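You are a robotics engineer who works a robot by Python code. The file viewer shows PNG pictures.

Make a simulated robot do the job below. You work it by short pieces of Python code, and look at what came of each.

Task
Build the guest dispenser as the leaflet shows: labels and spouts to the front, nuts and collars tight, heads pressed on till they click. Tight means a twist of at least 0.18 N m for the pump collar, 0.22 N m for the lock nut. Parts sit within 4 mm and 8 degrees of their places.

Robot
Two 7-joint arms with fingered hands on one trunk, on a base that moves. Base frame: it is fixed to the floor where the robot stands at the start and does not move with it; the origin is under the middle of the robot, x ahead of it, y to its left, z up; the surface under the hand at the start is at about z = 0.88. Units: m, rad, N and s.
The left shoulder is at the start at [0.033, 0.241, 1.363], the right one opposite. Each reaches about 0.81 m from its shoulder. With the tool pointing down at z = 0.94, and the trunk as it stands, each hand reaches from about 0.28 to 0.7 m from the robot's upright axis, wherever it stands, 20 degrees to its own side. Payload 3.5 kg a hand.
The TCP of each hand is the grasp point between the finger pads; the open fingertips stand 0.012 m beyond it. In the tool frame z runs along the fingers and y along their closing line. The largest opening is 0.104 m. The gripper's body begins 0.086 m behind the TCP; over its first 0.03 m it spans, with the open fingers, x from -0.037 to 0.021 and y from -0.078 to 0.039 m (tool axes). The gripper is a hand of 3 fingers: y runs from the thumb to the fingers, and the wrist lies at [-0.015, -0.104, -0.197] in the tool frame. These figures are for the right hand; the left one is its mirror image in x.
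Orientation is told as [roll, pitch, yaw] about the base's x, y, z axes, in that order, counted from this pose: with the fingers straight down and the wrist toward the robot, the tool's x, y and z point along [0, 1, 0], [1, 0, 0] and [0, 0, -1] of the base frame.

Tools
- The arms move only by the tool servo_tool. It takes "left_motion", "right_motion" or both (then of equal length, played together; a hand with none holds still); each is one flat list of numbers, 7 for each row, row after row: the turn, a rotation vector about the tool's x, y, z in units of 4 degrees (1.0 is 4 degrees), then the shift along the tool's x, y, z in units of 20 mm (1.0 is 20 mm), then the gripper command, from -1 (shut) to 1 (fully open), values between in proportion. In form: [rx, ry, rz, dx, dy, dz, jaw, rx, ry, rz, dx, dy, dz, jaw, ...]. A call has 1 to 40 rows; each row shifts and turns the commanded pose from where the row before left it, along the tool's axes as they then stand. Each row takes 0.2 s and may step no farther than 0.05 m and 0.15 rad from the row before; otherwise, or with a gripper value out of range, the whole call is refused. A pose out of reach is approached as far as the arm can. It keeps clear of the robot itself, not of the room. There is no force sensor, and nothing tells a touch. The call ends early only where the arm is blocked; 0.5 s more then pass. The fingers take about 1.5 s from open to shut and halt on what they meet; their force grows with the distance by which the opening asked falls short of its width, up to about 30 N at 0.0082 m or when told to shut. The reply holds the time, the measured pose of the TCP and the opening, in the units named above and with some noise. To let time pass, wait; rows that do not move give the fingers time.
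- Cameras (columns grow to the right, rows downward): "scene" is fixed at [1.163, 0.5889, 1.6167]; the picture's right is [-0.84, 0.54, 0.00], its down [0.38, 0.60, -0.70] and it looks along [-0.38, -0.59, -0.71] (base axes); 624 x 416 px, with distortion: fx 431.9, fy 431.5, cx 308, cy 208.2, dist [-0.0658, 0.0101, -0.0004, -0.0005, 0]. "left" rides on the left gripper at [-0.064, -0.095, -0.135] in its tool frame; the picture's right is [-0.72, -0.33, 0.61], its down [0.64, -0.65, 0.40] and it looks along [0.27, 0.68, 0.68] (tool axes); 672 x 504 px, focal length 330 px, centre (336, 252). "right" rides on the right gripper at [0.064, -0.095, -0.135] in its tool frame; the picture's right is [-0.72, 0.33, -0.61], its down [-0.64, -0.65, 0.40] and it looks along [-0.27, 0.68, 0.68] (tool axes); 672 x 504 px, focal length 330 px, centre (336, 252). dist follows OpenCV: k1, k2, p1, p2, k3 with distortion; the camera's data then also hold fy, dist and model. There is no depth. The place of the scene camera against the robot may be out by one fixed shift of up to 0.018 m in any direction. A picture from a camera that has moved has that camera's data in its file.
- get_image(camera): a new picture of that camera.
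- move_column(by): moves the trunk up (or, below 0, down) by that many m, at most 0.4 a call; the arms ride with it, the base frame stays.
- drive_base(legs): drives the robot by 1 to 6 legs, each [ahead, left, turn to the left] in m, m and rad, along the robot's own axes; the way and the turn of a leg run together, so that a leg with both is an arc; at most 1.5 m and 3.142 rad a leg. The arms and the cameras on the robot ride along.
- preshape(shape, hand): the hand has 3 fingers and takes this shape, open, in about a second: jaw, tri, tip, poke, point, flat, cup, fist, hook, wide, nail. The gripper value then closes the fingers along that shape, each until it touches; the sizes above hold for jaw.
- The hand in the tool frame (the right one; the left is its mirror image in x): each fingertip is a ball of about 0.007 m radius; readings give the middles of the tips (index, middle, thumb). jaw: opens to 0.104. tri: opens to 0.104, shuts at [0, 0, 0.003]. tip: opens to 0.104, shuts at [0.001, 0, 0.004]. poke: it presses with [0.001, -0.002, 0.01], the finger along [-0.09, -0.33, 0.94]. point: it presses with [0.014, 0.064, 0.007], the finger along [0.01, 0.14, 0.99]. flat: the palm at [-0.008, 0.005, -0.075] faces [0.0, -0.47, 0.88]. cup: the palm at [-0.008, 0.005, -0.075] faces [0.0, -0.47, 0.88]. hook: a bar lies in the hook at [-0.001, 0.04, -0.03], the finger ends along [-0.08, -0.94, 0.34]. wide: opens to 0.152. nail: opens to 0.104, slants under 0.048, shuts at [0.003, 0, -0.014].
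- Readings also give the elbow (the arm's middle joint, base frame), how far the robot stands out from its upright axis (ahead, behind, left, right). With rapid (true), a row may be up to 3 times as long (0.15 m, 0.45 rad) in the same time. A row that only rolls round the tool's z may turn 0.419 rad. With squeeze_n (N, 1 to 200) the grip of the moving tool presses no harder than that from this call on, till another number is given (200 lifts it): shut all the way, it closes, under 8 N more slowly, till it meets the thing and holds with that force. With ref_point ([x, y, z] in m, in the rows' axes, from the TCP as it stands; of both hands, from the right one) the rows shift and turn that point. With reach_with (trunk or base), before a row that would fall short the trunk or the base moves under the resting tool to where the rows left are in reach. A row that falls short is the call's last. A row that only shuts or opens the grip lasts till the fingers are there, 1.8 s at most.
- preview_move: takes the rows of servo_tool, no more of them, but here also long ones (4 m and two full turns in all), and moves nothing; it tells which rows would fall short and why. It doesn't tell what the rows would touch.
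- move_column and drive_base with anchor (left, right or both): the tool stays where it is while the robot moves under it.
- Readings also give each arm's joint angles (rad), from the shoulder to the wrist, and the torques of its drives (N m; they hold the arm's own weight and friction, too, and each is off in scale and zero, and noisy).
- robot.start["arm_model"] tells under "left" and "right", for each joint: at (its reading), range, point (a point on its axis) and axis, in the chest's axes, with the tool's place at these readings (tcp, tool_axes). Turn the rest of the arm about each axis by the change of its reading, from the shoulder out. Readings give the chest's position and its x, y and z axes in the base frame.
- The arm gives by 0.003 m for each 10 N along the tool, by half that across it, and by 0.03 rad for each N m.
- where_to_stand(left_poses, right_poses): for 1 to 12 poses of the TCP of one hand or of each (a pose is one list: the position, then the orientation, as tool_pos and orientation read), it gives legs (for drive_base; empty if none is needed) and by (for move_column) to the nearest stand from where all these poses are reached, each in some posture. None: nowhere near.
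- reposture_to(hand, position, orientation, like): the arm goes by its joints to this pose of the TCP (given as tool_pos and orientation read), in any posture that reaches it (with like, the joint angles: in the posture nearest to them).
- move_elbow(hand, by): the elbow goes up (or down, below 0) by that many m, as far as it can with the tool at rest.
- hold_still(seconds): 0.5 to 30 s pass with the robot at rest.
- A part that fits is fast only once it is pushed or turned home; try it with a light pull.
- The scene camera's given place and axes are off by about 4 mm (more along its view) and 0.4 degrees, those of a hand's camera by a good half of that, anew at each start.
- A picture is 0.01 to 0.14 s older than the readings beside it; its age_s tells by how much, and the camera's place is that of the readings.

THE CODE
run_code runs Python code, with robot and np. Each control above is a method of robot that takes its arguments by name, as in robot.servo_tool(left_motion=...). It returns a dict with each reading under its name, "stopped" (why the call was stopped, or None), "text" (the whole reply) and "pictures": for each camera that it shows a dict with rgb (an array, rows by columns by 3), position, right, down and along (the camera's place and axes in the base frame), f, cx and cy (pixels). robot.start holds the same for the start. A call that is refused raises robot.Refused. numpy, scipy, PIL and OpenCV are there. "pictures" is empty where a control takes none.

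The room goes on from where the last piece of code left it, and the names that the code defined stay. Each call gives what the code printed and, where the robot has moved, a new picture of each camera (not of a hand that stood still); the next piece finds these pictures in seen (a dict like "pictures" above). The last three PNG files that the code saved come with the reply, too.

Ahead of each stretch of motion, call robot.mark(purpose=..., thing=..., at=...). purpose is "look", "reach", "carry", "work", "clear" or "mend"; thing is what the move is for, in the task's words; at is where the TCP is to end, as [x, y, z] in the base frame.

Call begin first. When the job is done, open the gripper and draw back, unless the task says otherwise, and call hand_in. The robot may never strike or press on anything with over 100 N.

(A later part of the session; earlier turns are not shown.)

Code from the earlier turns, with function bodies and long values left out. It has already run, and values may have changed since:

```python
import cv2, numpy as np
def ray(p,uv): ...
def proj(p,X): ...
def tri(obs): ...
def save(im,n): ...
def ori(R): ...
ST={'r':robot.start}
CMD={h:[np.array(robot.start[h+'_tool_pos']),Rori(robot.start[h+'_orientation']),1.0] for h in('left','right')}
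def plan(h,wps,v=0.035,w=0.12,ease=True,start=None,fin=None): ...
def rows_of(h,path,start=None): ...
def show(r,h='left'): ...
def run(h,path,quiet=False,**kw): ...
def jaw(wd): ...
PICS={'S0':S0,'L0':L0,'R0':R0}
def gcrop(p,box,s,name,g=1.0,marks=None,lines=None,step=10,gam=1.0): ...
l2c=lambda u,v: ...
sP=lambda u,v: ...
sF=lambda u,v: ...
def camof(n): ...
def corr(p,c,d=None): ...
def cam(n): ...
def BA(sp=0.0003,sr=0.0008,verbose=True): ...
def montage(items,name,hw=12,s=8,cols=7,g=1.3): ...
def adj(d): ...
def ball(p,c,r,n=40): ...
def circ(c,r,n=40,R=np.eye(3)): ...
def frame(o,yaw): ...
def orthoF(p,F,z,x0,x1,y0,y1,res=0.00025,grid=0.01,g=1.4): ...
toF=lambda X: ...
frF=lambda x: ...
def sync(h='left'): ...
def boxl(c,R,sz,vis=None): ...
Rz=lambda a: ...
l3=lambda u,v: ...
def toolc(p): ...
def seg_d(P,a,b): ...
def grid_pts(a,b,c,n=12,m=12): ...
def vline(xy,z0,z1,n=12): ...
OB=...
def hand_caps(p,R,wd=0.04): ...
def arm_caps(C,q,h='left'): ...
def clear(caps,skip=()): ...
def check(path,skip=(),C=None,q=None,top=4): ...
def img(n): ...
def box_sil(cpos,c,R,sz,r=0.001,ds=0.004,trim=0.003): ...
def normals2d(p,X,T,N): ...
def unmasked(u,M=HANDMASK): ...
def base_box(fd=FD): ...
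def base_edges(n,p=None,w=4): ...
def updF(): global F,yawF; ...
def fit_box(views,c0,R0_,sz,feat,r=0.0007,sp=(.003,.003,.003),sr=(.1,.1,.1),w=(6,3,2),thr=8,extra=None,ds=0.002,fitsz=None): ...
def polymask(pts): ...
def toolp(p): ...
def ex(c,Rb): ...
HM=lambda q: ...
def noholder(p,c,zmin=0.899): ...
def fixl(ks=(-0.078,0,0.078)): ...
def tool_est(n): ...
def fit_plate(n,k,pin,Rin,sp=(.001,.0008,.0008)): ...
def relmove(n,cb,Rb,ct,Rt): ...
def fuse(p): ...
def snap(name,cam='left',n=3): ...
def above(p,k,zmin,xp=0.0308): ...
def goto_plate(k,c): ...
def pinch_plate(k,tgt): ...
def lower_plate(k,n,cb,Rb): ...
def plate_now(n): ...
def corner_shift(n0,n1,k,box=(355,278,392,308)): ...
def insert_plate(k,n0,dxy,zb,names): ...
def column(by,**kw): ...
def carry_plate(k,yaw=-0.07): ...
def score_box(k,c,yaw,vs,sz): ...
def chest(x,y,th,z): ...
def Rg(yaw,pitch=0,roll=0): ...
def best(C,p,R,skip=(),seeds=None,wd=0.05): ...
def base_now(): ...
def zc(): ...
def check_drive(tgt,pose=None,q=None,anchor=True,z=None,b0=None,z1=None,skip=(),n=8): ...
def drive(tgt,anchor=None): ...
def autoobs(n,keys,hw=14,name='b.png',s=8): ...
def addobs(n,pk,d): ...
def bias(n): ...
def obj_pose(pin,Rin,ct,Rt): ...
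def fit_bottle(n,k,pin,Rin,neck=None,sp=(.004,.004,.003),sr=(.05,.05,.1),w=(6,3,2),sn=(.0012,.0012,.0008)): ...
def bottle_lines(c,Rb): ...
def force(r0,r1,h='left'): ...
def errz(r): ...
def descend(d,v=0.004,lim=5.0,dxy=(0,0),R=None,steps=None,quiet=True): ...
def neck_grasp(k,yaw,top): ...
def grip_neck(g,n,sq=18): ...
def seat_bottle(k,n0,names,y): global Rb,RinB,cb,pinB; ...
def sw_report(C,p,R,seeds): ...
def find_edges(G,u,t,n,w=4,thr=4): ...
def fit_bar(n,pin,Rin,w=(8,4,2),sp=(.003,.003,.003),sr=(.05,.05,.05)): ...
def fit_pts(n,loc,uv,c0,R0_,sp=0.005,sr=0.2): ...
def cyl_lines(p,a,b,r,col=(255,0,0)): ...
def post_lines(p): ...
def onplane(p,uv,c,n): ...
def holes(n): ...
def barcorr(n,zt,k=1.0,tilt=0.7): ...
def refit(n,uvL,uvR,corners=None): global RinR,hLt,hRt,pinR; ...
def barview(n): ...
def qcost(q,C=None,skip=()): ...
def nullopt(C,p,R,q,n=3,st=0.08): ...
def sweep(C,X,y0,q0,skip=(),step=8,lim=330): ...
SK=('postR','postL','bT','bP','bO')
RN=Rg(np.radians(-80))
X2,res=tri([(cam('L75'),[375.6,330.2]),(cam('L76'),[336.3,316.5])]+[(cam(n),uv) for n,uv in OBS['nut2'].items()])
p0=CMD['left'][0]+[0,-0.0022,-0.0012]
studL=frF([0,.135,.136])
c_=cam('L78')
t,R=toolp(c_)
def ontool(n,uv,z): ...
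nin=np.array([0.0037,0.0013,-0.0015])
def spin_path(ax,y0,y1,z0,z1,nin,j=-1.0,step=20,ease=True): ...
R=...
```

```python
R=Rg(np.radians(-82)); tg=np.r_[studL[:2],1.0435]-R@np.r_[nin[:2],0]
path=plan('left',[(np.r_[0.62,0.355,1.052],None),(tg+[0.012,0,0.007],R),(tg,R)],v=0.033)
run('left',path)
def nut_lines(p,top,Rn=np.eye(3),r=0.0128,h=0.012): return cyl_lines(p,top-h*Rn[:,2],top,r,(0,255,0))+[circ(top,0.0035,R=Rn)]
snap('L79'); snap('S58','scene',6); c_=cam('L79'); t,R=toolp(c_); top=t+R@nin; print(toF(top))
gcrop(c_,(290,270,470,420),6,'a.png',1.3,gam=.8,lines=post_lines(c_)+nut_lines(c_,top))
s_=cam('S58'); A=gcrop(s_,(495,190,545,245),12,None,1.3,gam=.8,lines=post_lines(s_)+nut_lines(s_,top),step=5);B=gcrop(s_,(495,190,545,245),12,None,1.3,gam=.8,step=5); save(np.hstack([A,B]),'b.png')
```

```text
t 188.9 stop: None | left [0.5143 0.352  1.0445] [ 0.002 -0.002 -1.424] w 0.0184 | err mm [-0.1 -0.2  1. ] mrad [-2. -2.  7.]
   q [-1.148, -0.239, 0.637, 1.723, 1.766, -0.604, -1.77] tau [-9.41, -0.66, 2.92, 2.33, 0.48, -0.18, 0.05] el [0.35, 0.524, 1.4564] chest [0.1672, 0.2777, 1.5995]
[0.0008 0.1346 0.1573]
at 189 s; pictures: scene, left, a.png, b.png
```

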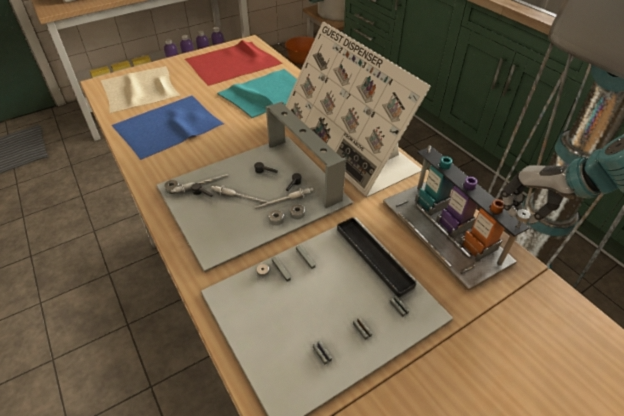

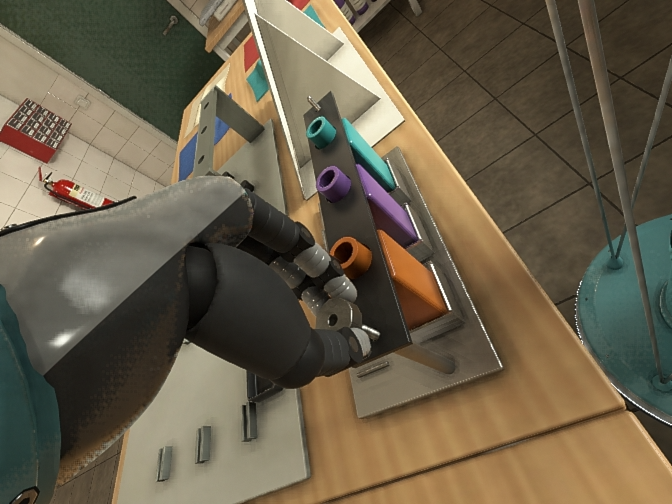

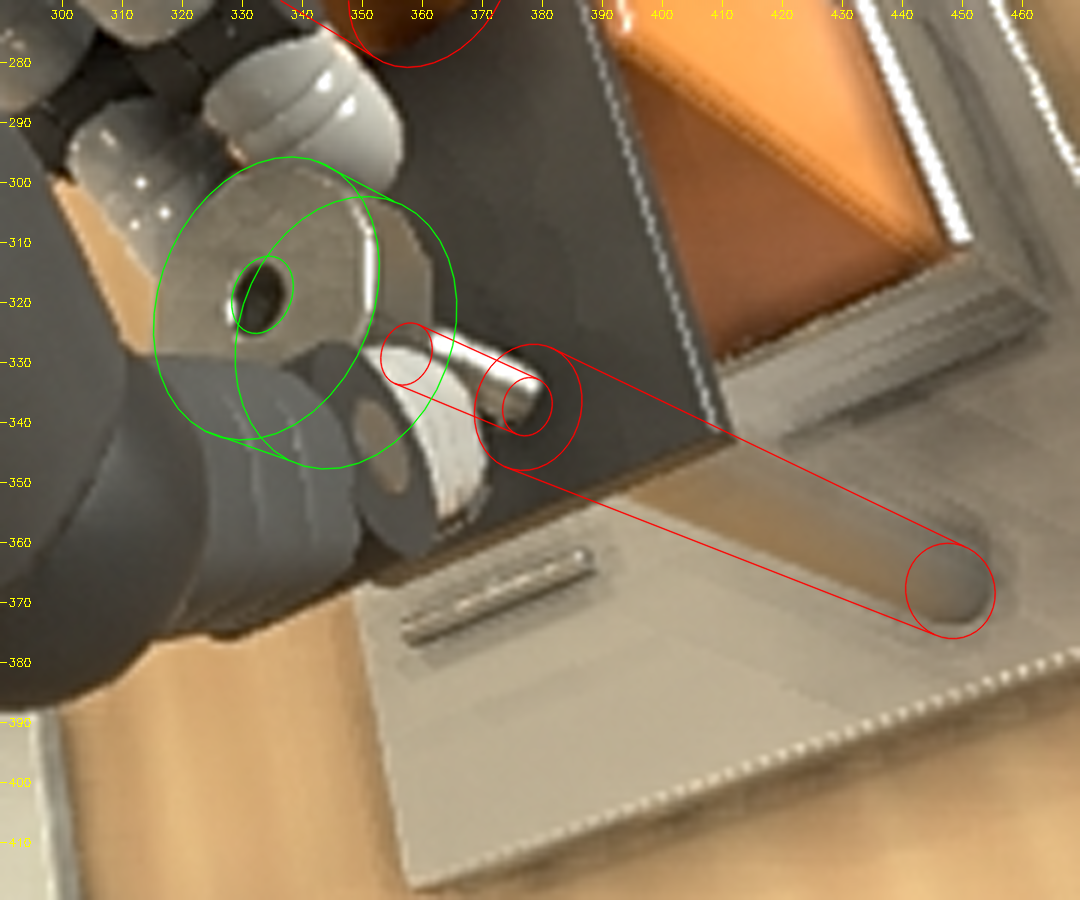

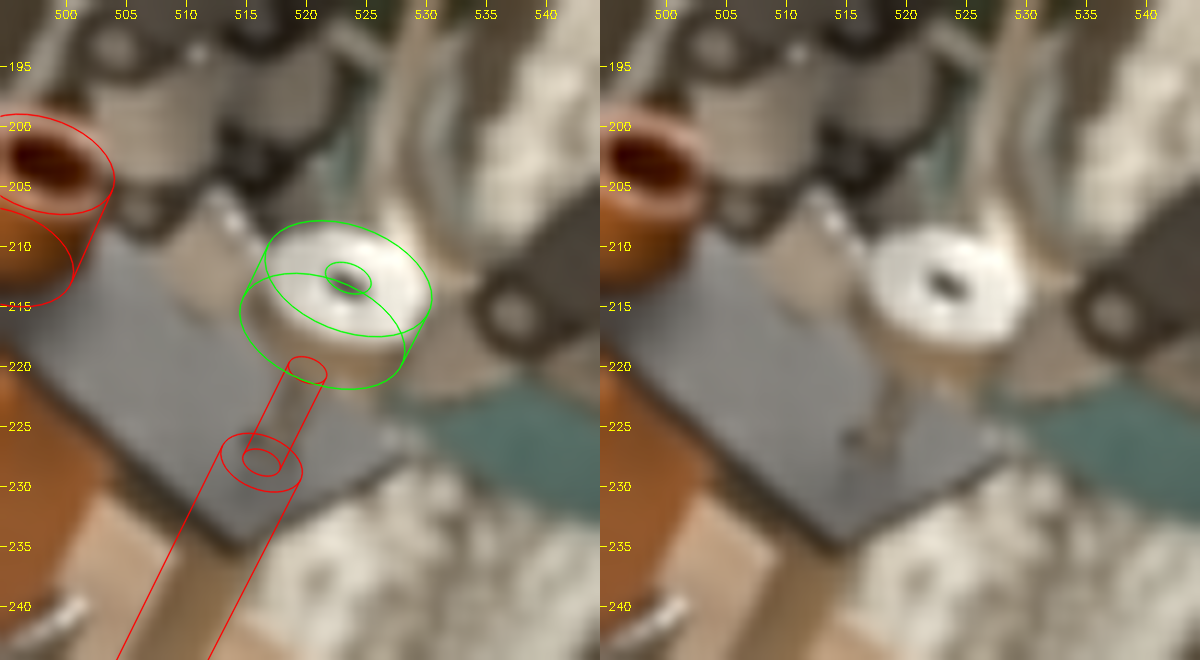

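```python
X,res=tri([(cam('L79'),[332.8,319.0]),(cam('S58'),[523.3,213.25])]); print(toF(X),res,R.T@(X-t))
A=gcrop(cam('S57'),(505,210,535,240),16,None,1.3,gam=.8,lines=post_lines(s_),step=5)
B=gcrop(cam('L79'),(340,310,400,370),8,None,1.3,gam=.7,lines=post_lines(c_),step=5)
C_=gcrop(cam('L79'),(295,85,355,145),8,None,1.3,gam=.7,lines=post_lines(c_),step=5)
save(np.hstack([A,B,C_]),'a.png')
```

```text
[0.0015 0.1348 0.1566] [array([0.3, 0.6]), array([-0.1, -0.2])] [ 0.0044  0.0013 -0.0008]
at 189 s; pictures: a.png
```

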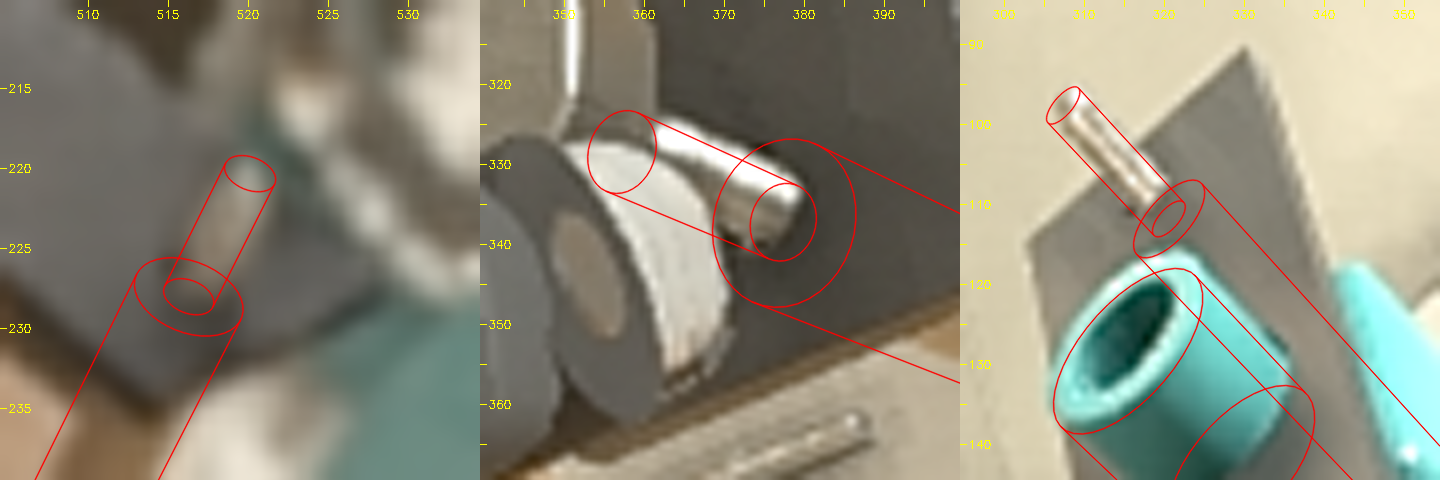

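```python
nin=np.array([0.0042,0.0014,-0.001])
descend(0.0052,v=0.003,dxy=(-0.0013,0.0002))
def nutview(n,s=None,box=(290,280,410,370),sbox=(500,200,540,240)):
    snap(n); c_=cam(n); t,R=toolp(c_); top=t+R@nin; print('nut top in F',toF(top),'tips',ST['r']['left_fingertips'])
    A=gcrop(c_,box,7,None,1.3,gam=.8,lines=post_lines(c_)[:8]+[circ(top,0.0035)],step=5)
    if s:
        snap(s,'scene',6); s_=cam(s); B=gcrop(s_,sbox,15.75,None,1.3,gam=.8,lines=[circ(top,0.0035)]+post_lines(s_)[:8],step=5); A=np.hstack([A,B[:A.shape[0]]])
    save(A,'a.png')
nutview('L80','S59')
```

```text
down 5.2 mm: force [0.1 0.4 1.3] give mm [ 0.4 -0.7  0.5] w 0.0184
nut top in F [-0.0003  0.1349  0.1528] tips [[-0.0056, 0.0143, 0.0031], [0.0109, 0.0165, 0.0036], [0.0012, -0.0157, 0.0017]]
at 190 s; pictures: scene, left, a.png
```

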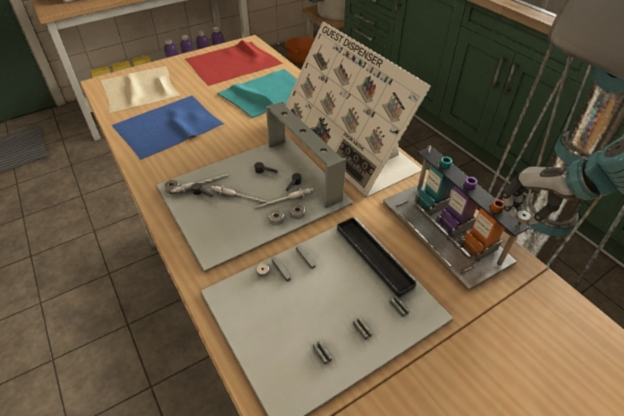

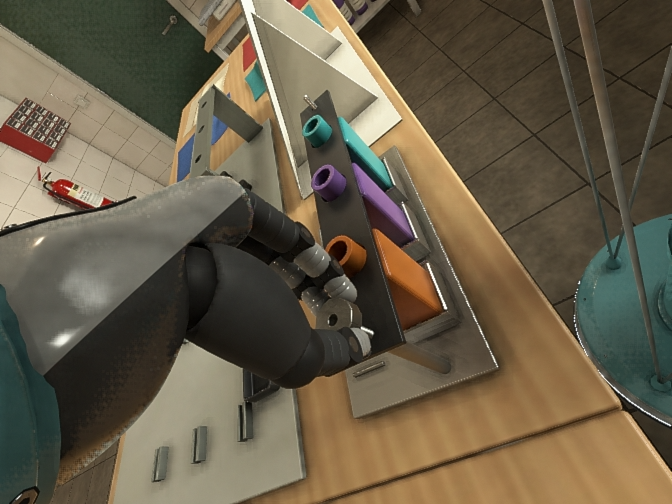

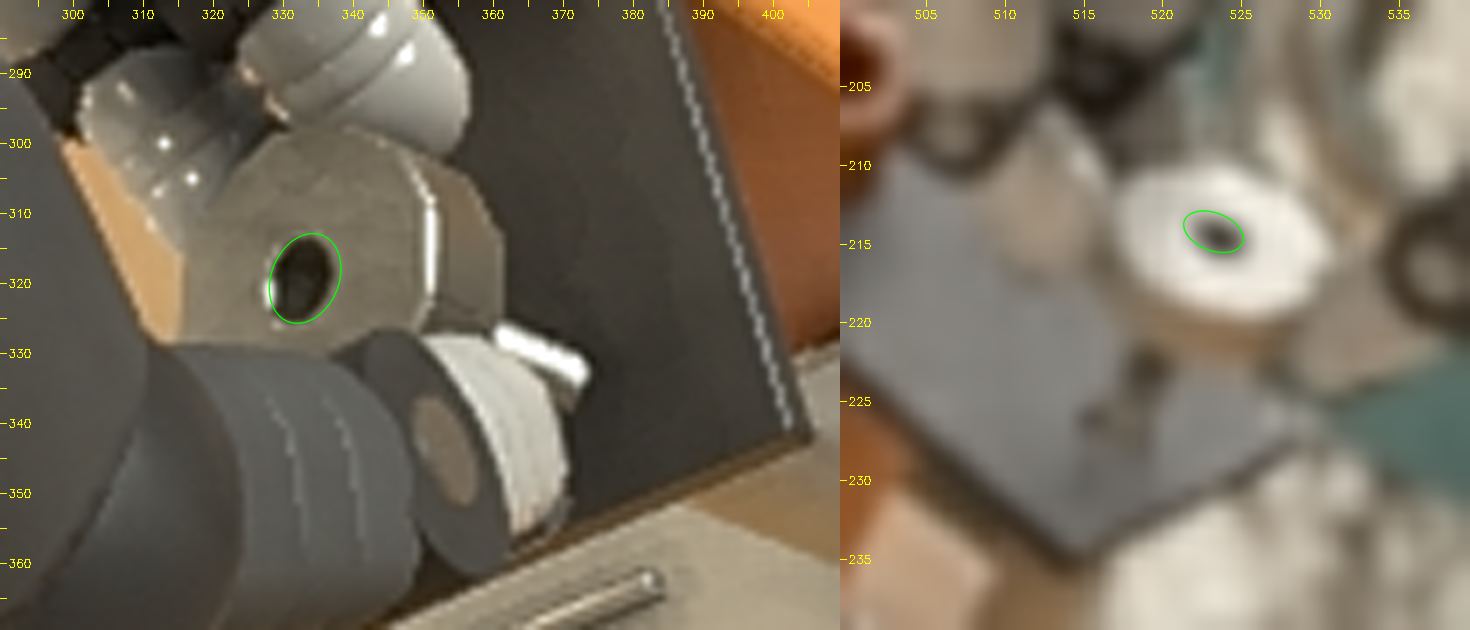

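```python
descend(0.012,v=0.003,dxy=(0.0002,0),steps=[0.008,0.004],lim=4.5)
nutview('L81','S60'); show(ST['r'])
```

```text
down 8.0 mm: force [-1.1 -1.2  1.2] give mm [-0.1  1.3  0.9] w 0.0184
  down 12.0 mm: force [-1.1 -0.6  1. ] give mm [-0.4  1.3 -0.2] w 0.0184
nut top in F [-0.0006  0.1358  0.1398] tips [[-0.0056, 0.0143, 0.0031], [0.0118, 0.0158, 0.0034], [-0.0004, -0.0161, 0.0021]]
t 191.4 stop: None | left [0.5132 0.3528 1.0276] [ 0.    -0.002 -1.424] w 0.0184 | err mm [-0.1  0.4  1.3] mrad [-2. -0.  7.]
   q [-1.155, -0.157, 0.539, 1.651, 1.916, -0.513, -1.876] tau [-9.48, -0.16, 3.02, 1.91, 0.28, 0.18, 0.03] el [0.3709, 0.5259, 1.4548] chest [0.1666, 0.2777, 1.5995]
at 191 s; pictures: scene, left, a.png
```

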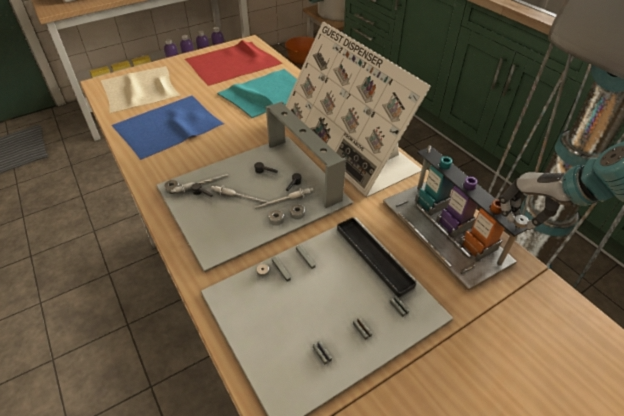

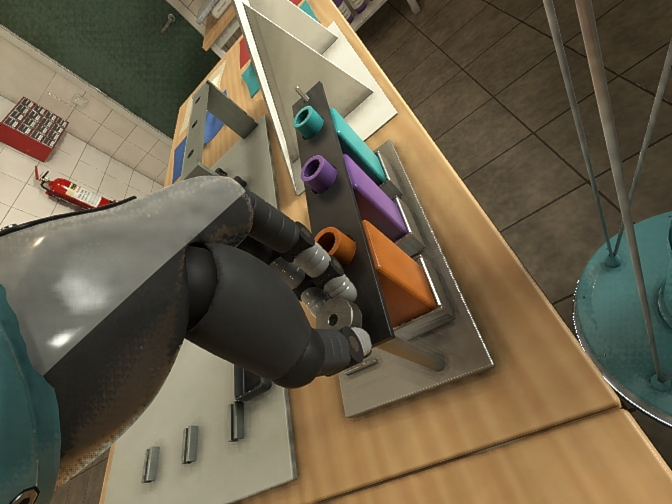

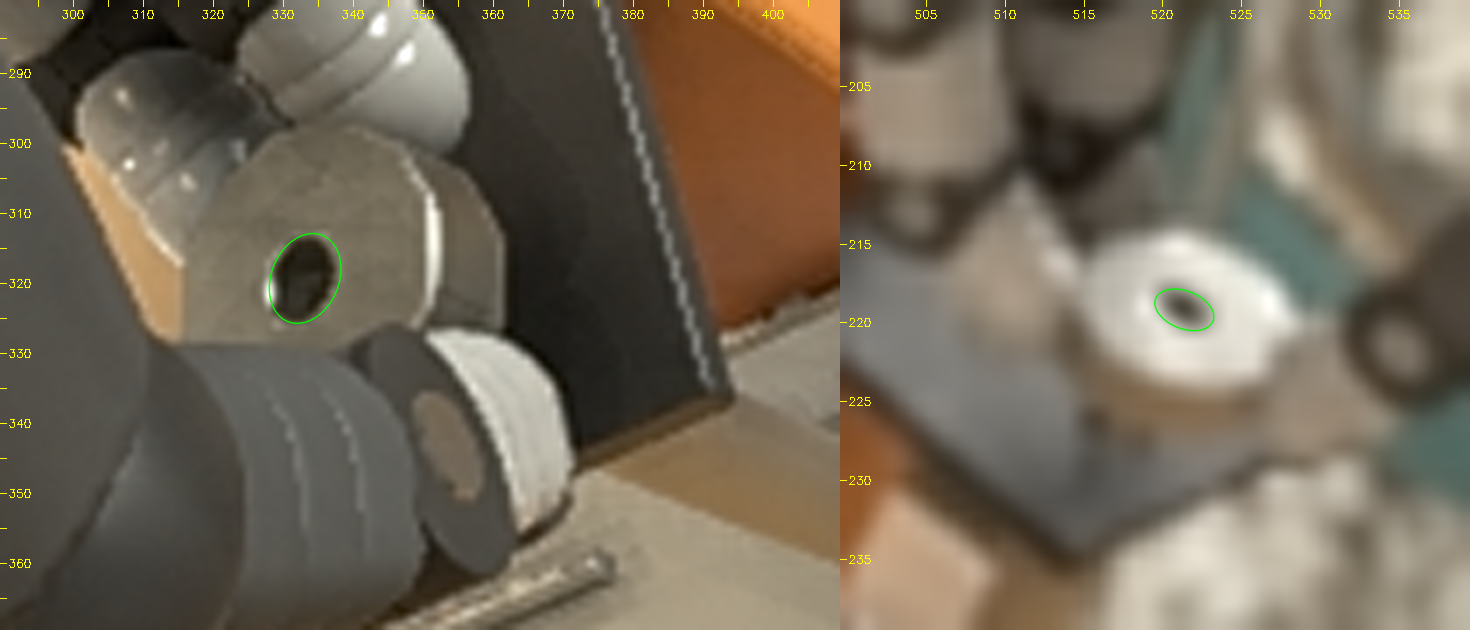

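```python
descend(0.009,v=0.003,dxy=(0.0002,-0.0004),steps=[0.003,0.003,0.002],lim=4.0)
nutview('L82','S61'); show(ST['r'])
```

```text
down 3.0 mm: force [0.4 0.4 0.3] give mm [-0.9 -1.   1.3] w 0.0184
  down 6.0 mm: force [-1.6  0.9  1.8] give mm [-0.7 -0.1  1.5] w 0.0184
  down 8.0 mm: force [-2.2  1.1  6.9] give mm [-0.6 -0.1  3. ] w 0.0186
nut top in F [-0.0009  0.1349  0.1352] tips [[-0.0063, 0.0136, 0.0025], [0.0104, 0.0164, 0.0028], [0.0008, -0.0159, 0.0033]]
t 193.3 stop: None | left [0.5128 0.3523 1.0226] [ 0.    -0.006 -1.424] w 0.0186 | err mm [-0.7  0.3  4.3] mrad [-6. -1.  7.]
   q [-1.161, -0.115, 0.494, 1.627, 2.0, -0.475, -1.929] tau [-7.93, 0.44, 3.42, 0.95, 0.17, 0.74, -0.11] el [0.3811, 0.529, 1.4558] chest [0.1668, 0.2781, 1.5985]
at 193 s; pictures: scene, left, a.png
```

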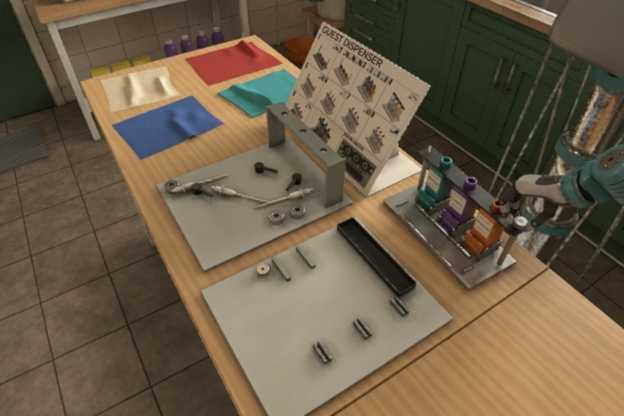

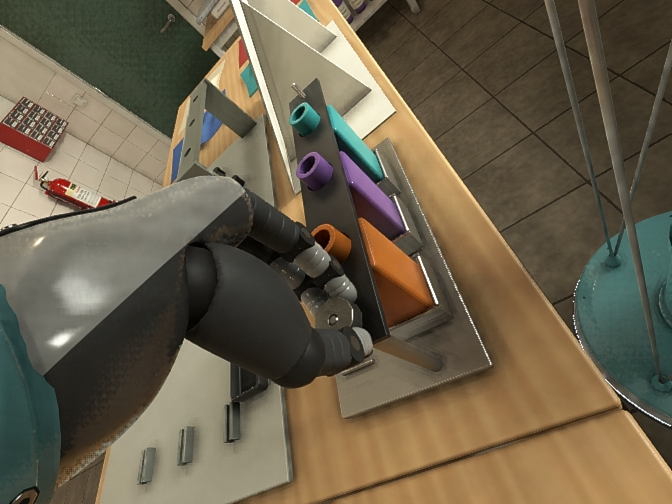

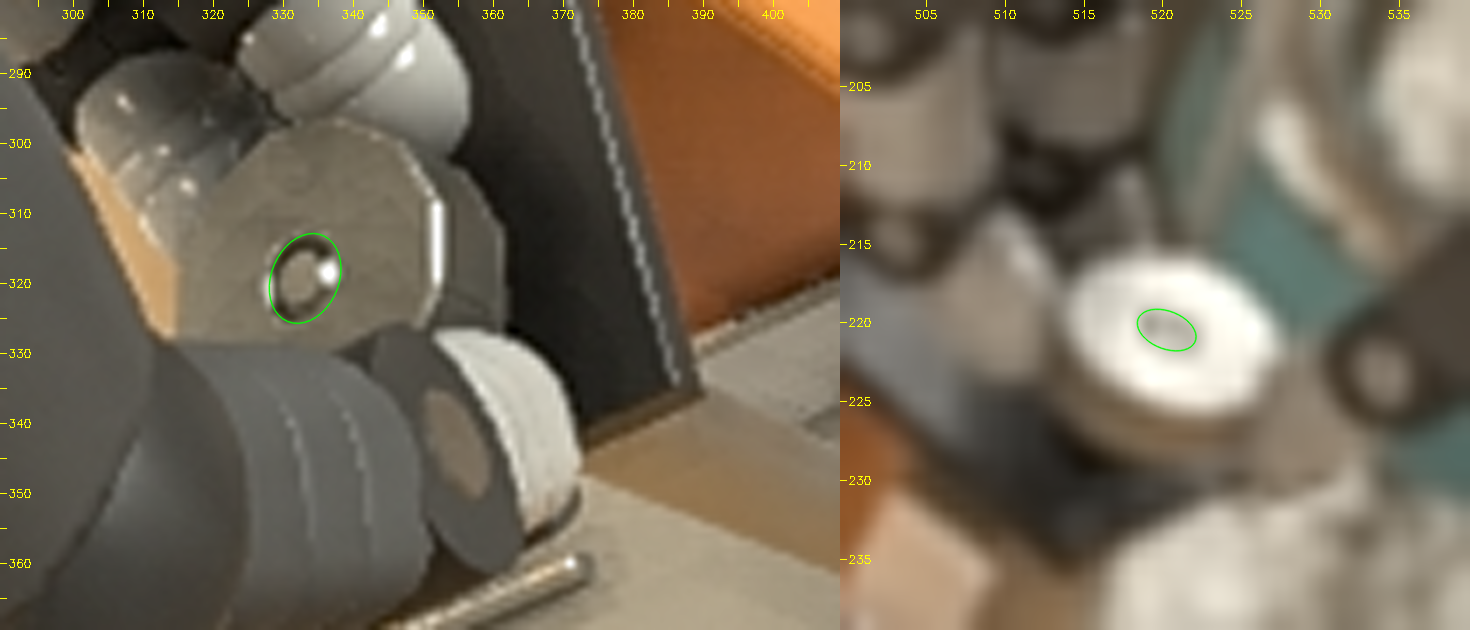

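```python
robot.mark(purpose='work',thing='lock nut',at=list(studL-[0,0,0.006]))
def yaw_now(ref): 
    y=np.degrees(ori(CMD['left'][1])[2]); return y+360*np.round((ref-y)/360)
zc0=CMD['left'][0][2]; axL=CMD['left'][0]+CMD['left'][1]@np.r_[nin[:2],0]; print(axL,studL,zc0)
axL[:2]=studL[:2]
path=spin_path(axL,-82,-222,zc0+0.0005,zc0,nin,step=8)
run('left',path,squeeze_n=18)
nutview('L83','S62')
```

```text
[0.5179 0.3512 1.0183] [0.5183 0.3514 1.0247] 1.0183000000000002
t 197.5 stop: None | left [0.5227 0.3556 1.0219] [ 0.007 -0.004  2.413] w 0.0186 | err mm [0.6 2.  3.6] mrad [-3.  8.  4.]
   q [-0.967, 0.764, -0.068, 1.721, 1.199, -1.115, -2.487] tau [-3.41, 5.0, 2.24, 1.4, -0.26, 0.02, 0.0] el [0.6135, 0.4285, 1.4509] chest [0.167, 0.2785, 1.5972]
nut top in F [0.0002 0.1357 0.1341] tips [[-0.0063, 0.0129, 0.0031], [0.0108, 0.0172, 0.0038], [0.0008, -0.015, 0.0024]]
at 197 s; pictures: scene, left, a.png
```

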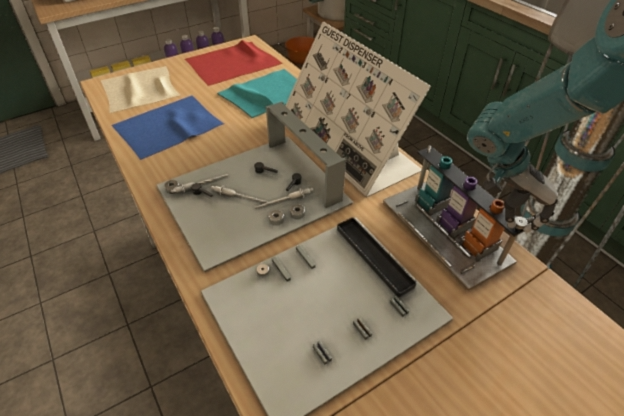

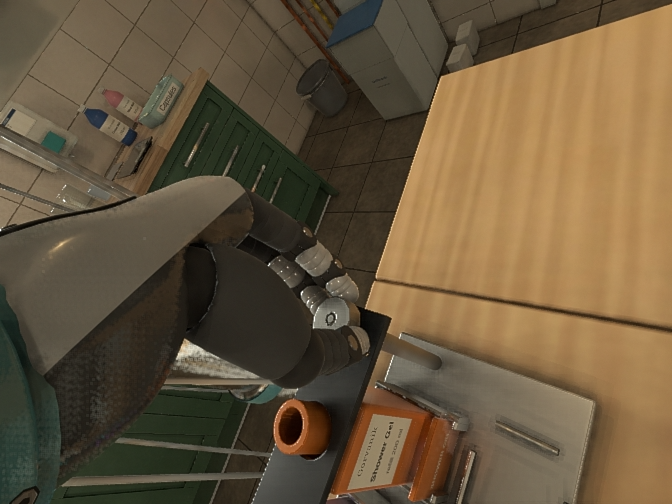

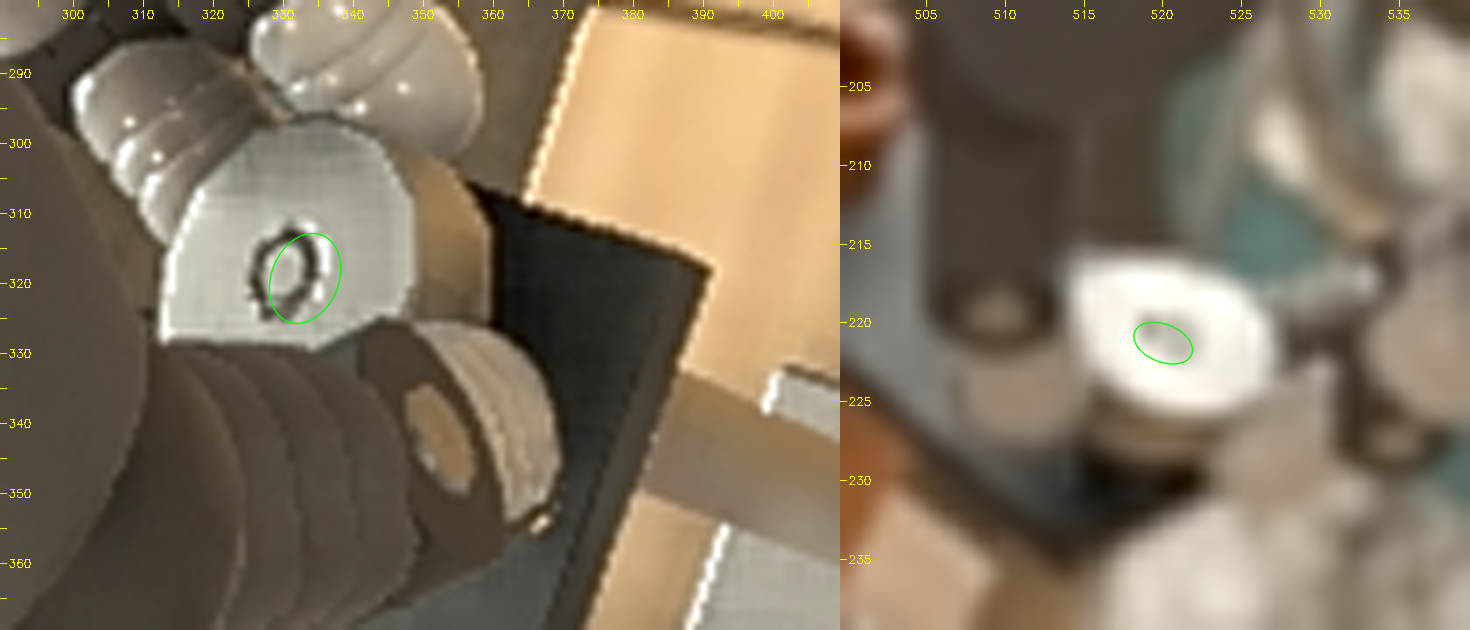

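```python
nin2=np.array([0.0046,0.0016,-0.001])
path=spin_path(axL-[0.0003,0.0005,0],-222,-378,zc0+0.0003,zc0,nin2,step=8)
print(robot.preview_move(left_motion=rows_of('left',path))['text'])
run('left',path)
nutview('L84','S63')
```

```text
every row is in reach
left fingertips at the last pose, as now bent (base frame): [[0.525, 0.337, 1.018], [0.535, 0.353, 1.018], [0.501, 0.353, 1.019]]
t 202.1 stop: None | left [0.5158 0.3467 1.0223] [-0.005  0.    -0.315] w 0.0185 | err mm [ 0.8 -0.4  4. ] mrad [-5.  2. -1.]
   q [-0.033, 0.859, -1.972, 1.812, -0.304, -1.679, -3.012] tau [-4.62, 4.41, -2.96, 2.93, 0.55, -0.15, -0.12] el [0.617, 0.2839, 1.3838] chest [0.1668, 0.2776, 1.5998]
nut top in F [0.0001 0.1343 0.1346] tips [[-0.0046, 0.0134, 0.0036], [0.0113, 0.0158, 0.003], [-0.001, -0.0157, 0.0019]]
at 202 s; pictures: scene, left, a.png
```

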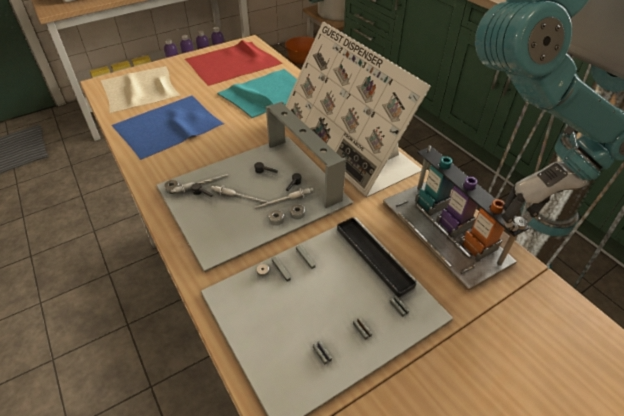

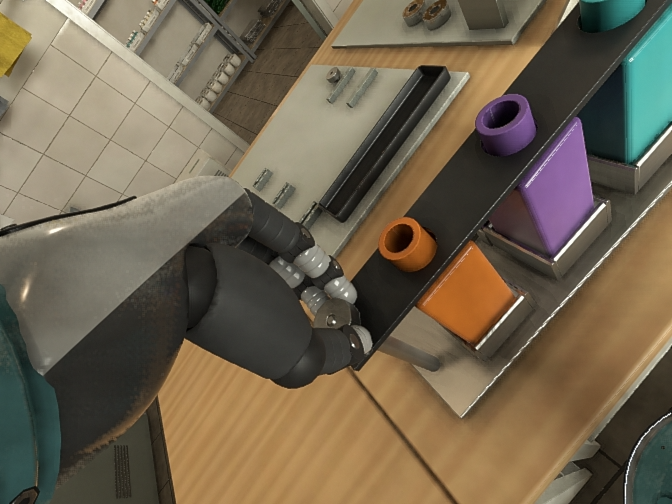

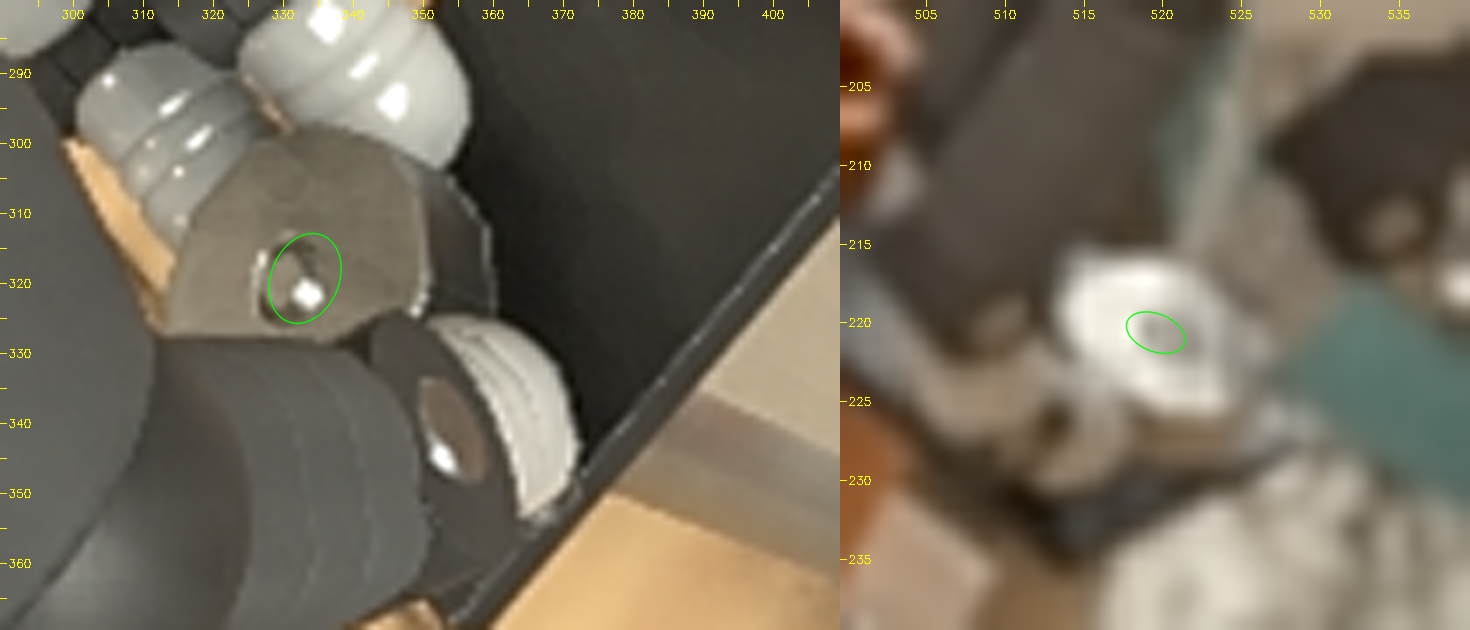

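```python
T=[gcrop(cam(n),(308,292,368,342),8,None,1.2,gam=.8,step=5) for n in('L82','L83','L84')]
S=[gcrop(cam(n),(508,212,532,236),20,None,1.0,gam=.8,step=2) for n in('S61','S62','S63')]
save(np.vstack([np.hstack(T),np.hstack(S)]),'a.png')
for n,uv in(('L82',[332.8,319.0]),('L83',[330.9,318.5]),('L84',[331,319.3])):
    c_=cam(n); v=ray(c_,uv); o=c_['position']; s=((studL[:2]-o[:2])@v[:2])/(v[:2]@v[:2]); print(n,toF(o+s*v))
```

```text
L82 [-0.0005  0.1345  0.1348]
L83 [0.     0.1356 0.1357]
L84 [0.0001 0.1347 0.1359]
at 202 s; pictures: a.png
```

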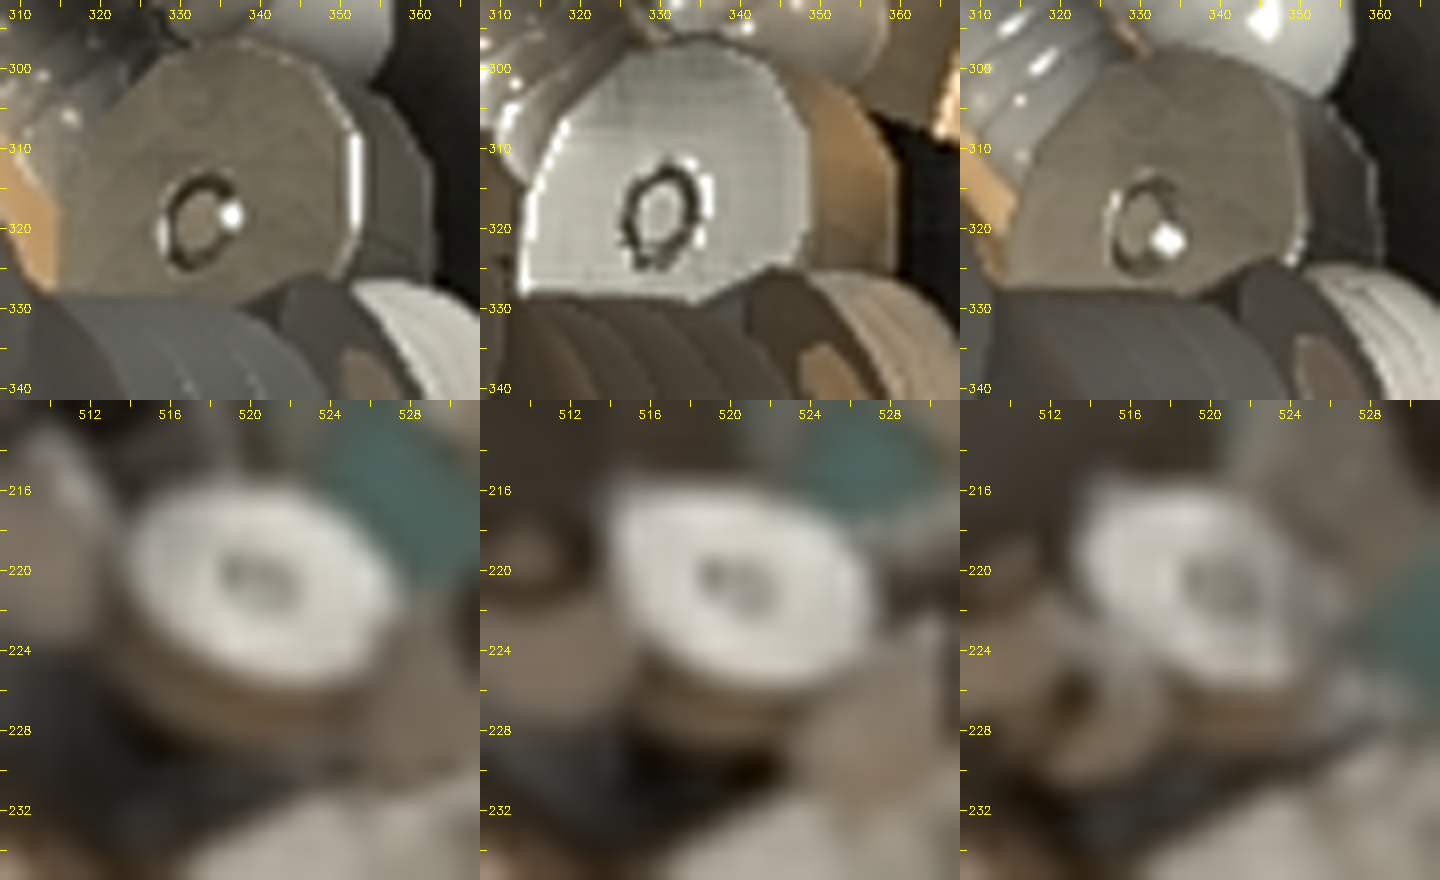

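```python
a=np.array([0.4747,0.027,1.1449]); P,ro=OB['leaflet']
top=P[P[:,2]>P[:,2].max()-0.002]; a2=top[top[:,1].argmin()]+[0,0,0.002]; b=np.array([0.6255,0.0245,0.884])
ex=(a-a2); Wd=np.linalg.norm(ex); ex/=Wd; ey=b-a; H=np.linalg.norm(ey); ey/=H; nrm=np.cross(ey,ex); nrm*=np.sign(nrm[0])
sc=[]
for n in PICS:
    c_=cam(n)
    for lab,(u,v) in (('5',(0.13,0.42)),('7',(0.62,0.42))):
        X=a2+ex*Wd*u+ey*H*v; d=c_['position']-X; Y=-d@c_['along']
        if Y<0.03: continue
        uv=proj(c_,X); Hh,Ww=PICS[n]['rgb'].shape[:2]
        if 5<uv[0]<Ww-5 and 5<uv[1]<Hh-5 and d@nrm>0:
            J=np.c_[proj(c_,X+ex*.001)-uv,proj(c_,X+ey*.001)-uv]; sc.append((round(float(np.linalg.svd(J)[1][1]),2),lab,n,np.round(uv).tolist()))
print(sorted(sc)[::-1][:14])
def leaf(n,s=3000,u0=0,u1=1,v0=0,v1=1):
    c_=cam(n); U,V=np.meshgrid(np.arange(u0*Wd,u1*Wd,1/s),np.arange(v0*H,v1*H,1/s)); X=a2+U.reshape(-1,1)*ex+V.reshape(-1,1)*ey
    uv=proj(c_,X).reshape(U.shape+(2,)).astype(np.float32); src=PICS[n].get('f32',PICS[n]['rgb']).astype(np.float32)
    return np.clip(cv2.remap(src,uv[...,0],uv[...,1],cv2.INTER_CUBIC)*1.2,0,255).astype(np.uint8)
names=[]
for s_ in sorted(sc)[::-1]:
    if s_[2] not in names: names.append(s_[2])
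for n,f in zip(names[:3],'abc'): save(leaf(n),f+'.png')
print(names[:3])
```

```text
[(0.64, '7', 'L47', [447.0, 144.0]), (0.31, '5', 'L47', [343.0, 125.0]), (0.29, '7', 'S9', [358.0, 103.0]), (0.29, '7', 'S63', [358.0, 103.0]), (0.29, '7', 'S62', [358.0, 103.0]), (0.29, '7', 'S61', [358.0, 103.0]), (0.29, '7', 'S60', [358.0, 103.0]), (0.29, '7', 'S59', [358.0, 103.0]), (0.29, '7', 'S58', [358.0, 103.0]), (0.29, '7', 'S57', [358.0, 103.0]), (0.29, '7', 'S56', [358.0, 103.0]), (0.29, '7', 'S55', [358.0, 103.0]), (0.29, '7', 'S54', [358.0, 103.0]), (0.29, '7', 'S53', [358.0, 103.0])]
['L47', 'S9', 'S63']
at 202 s; pictures: a.png, b.png, c.png
```

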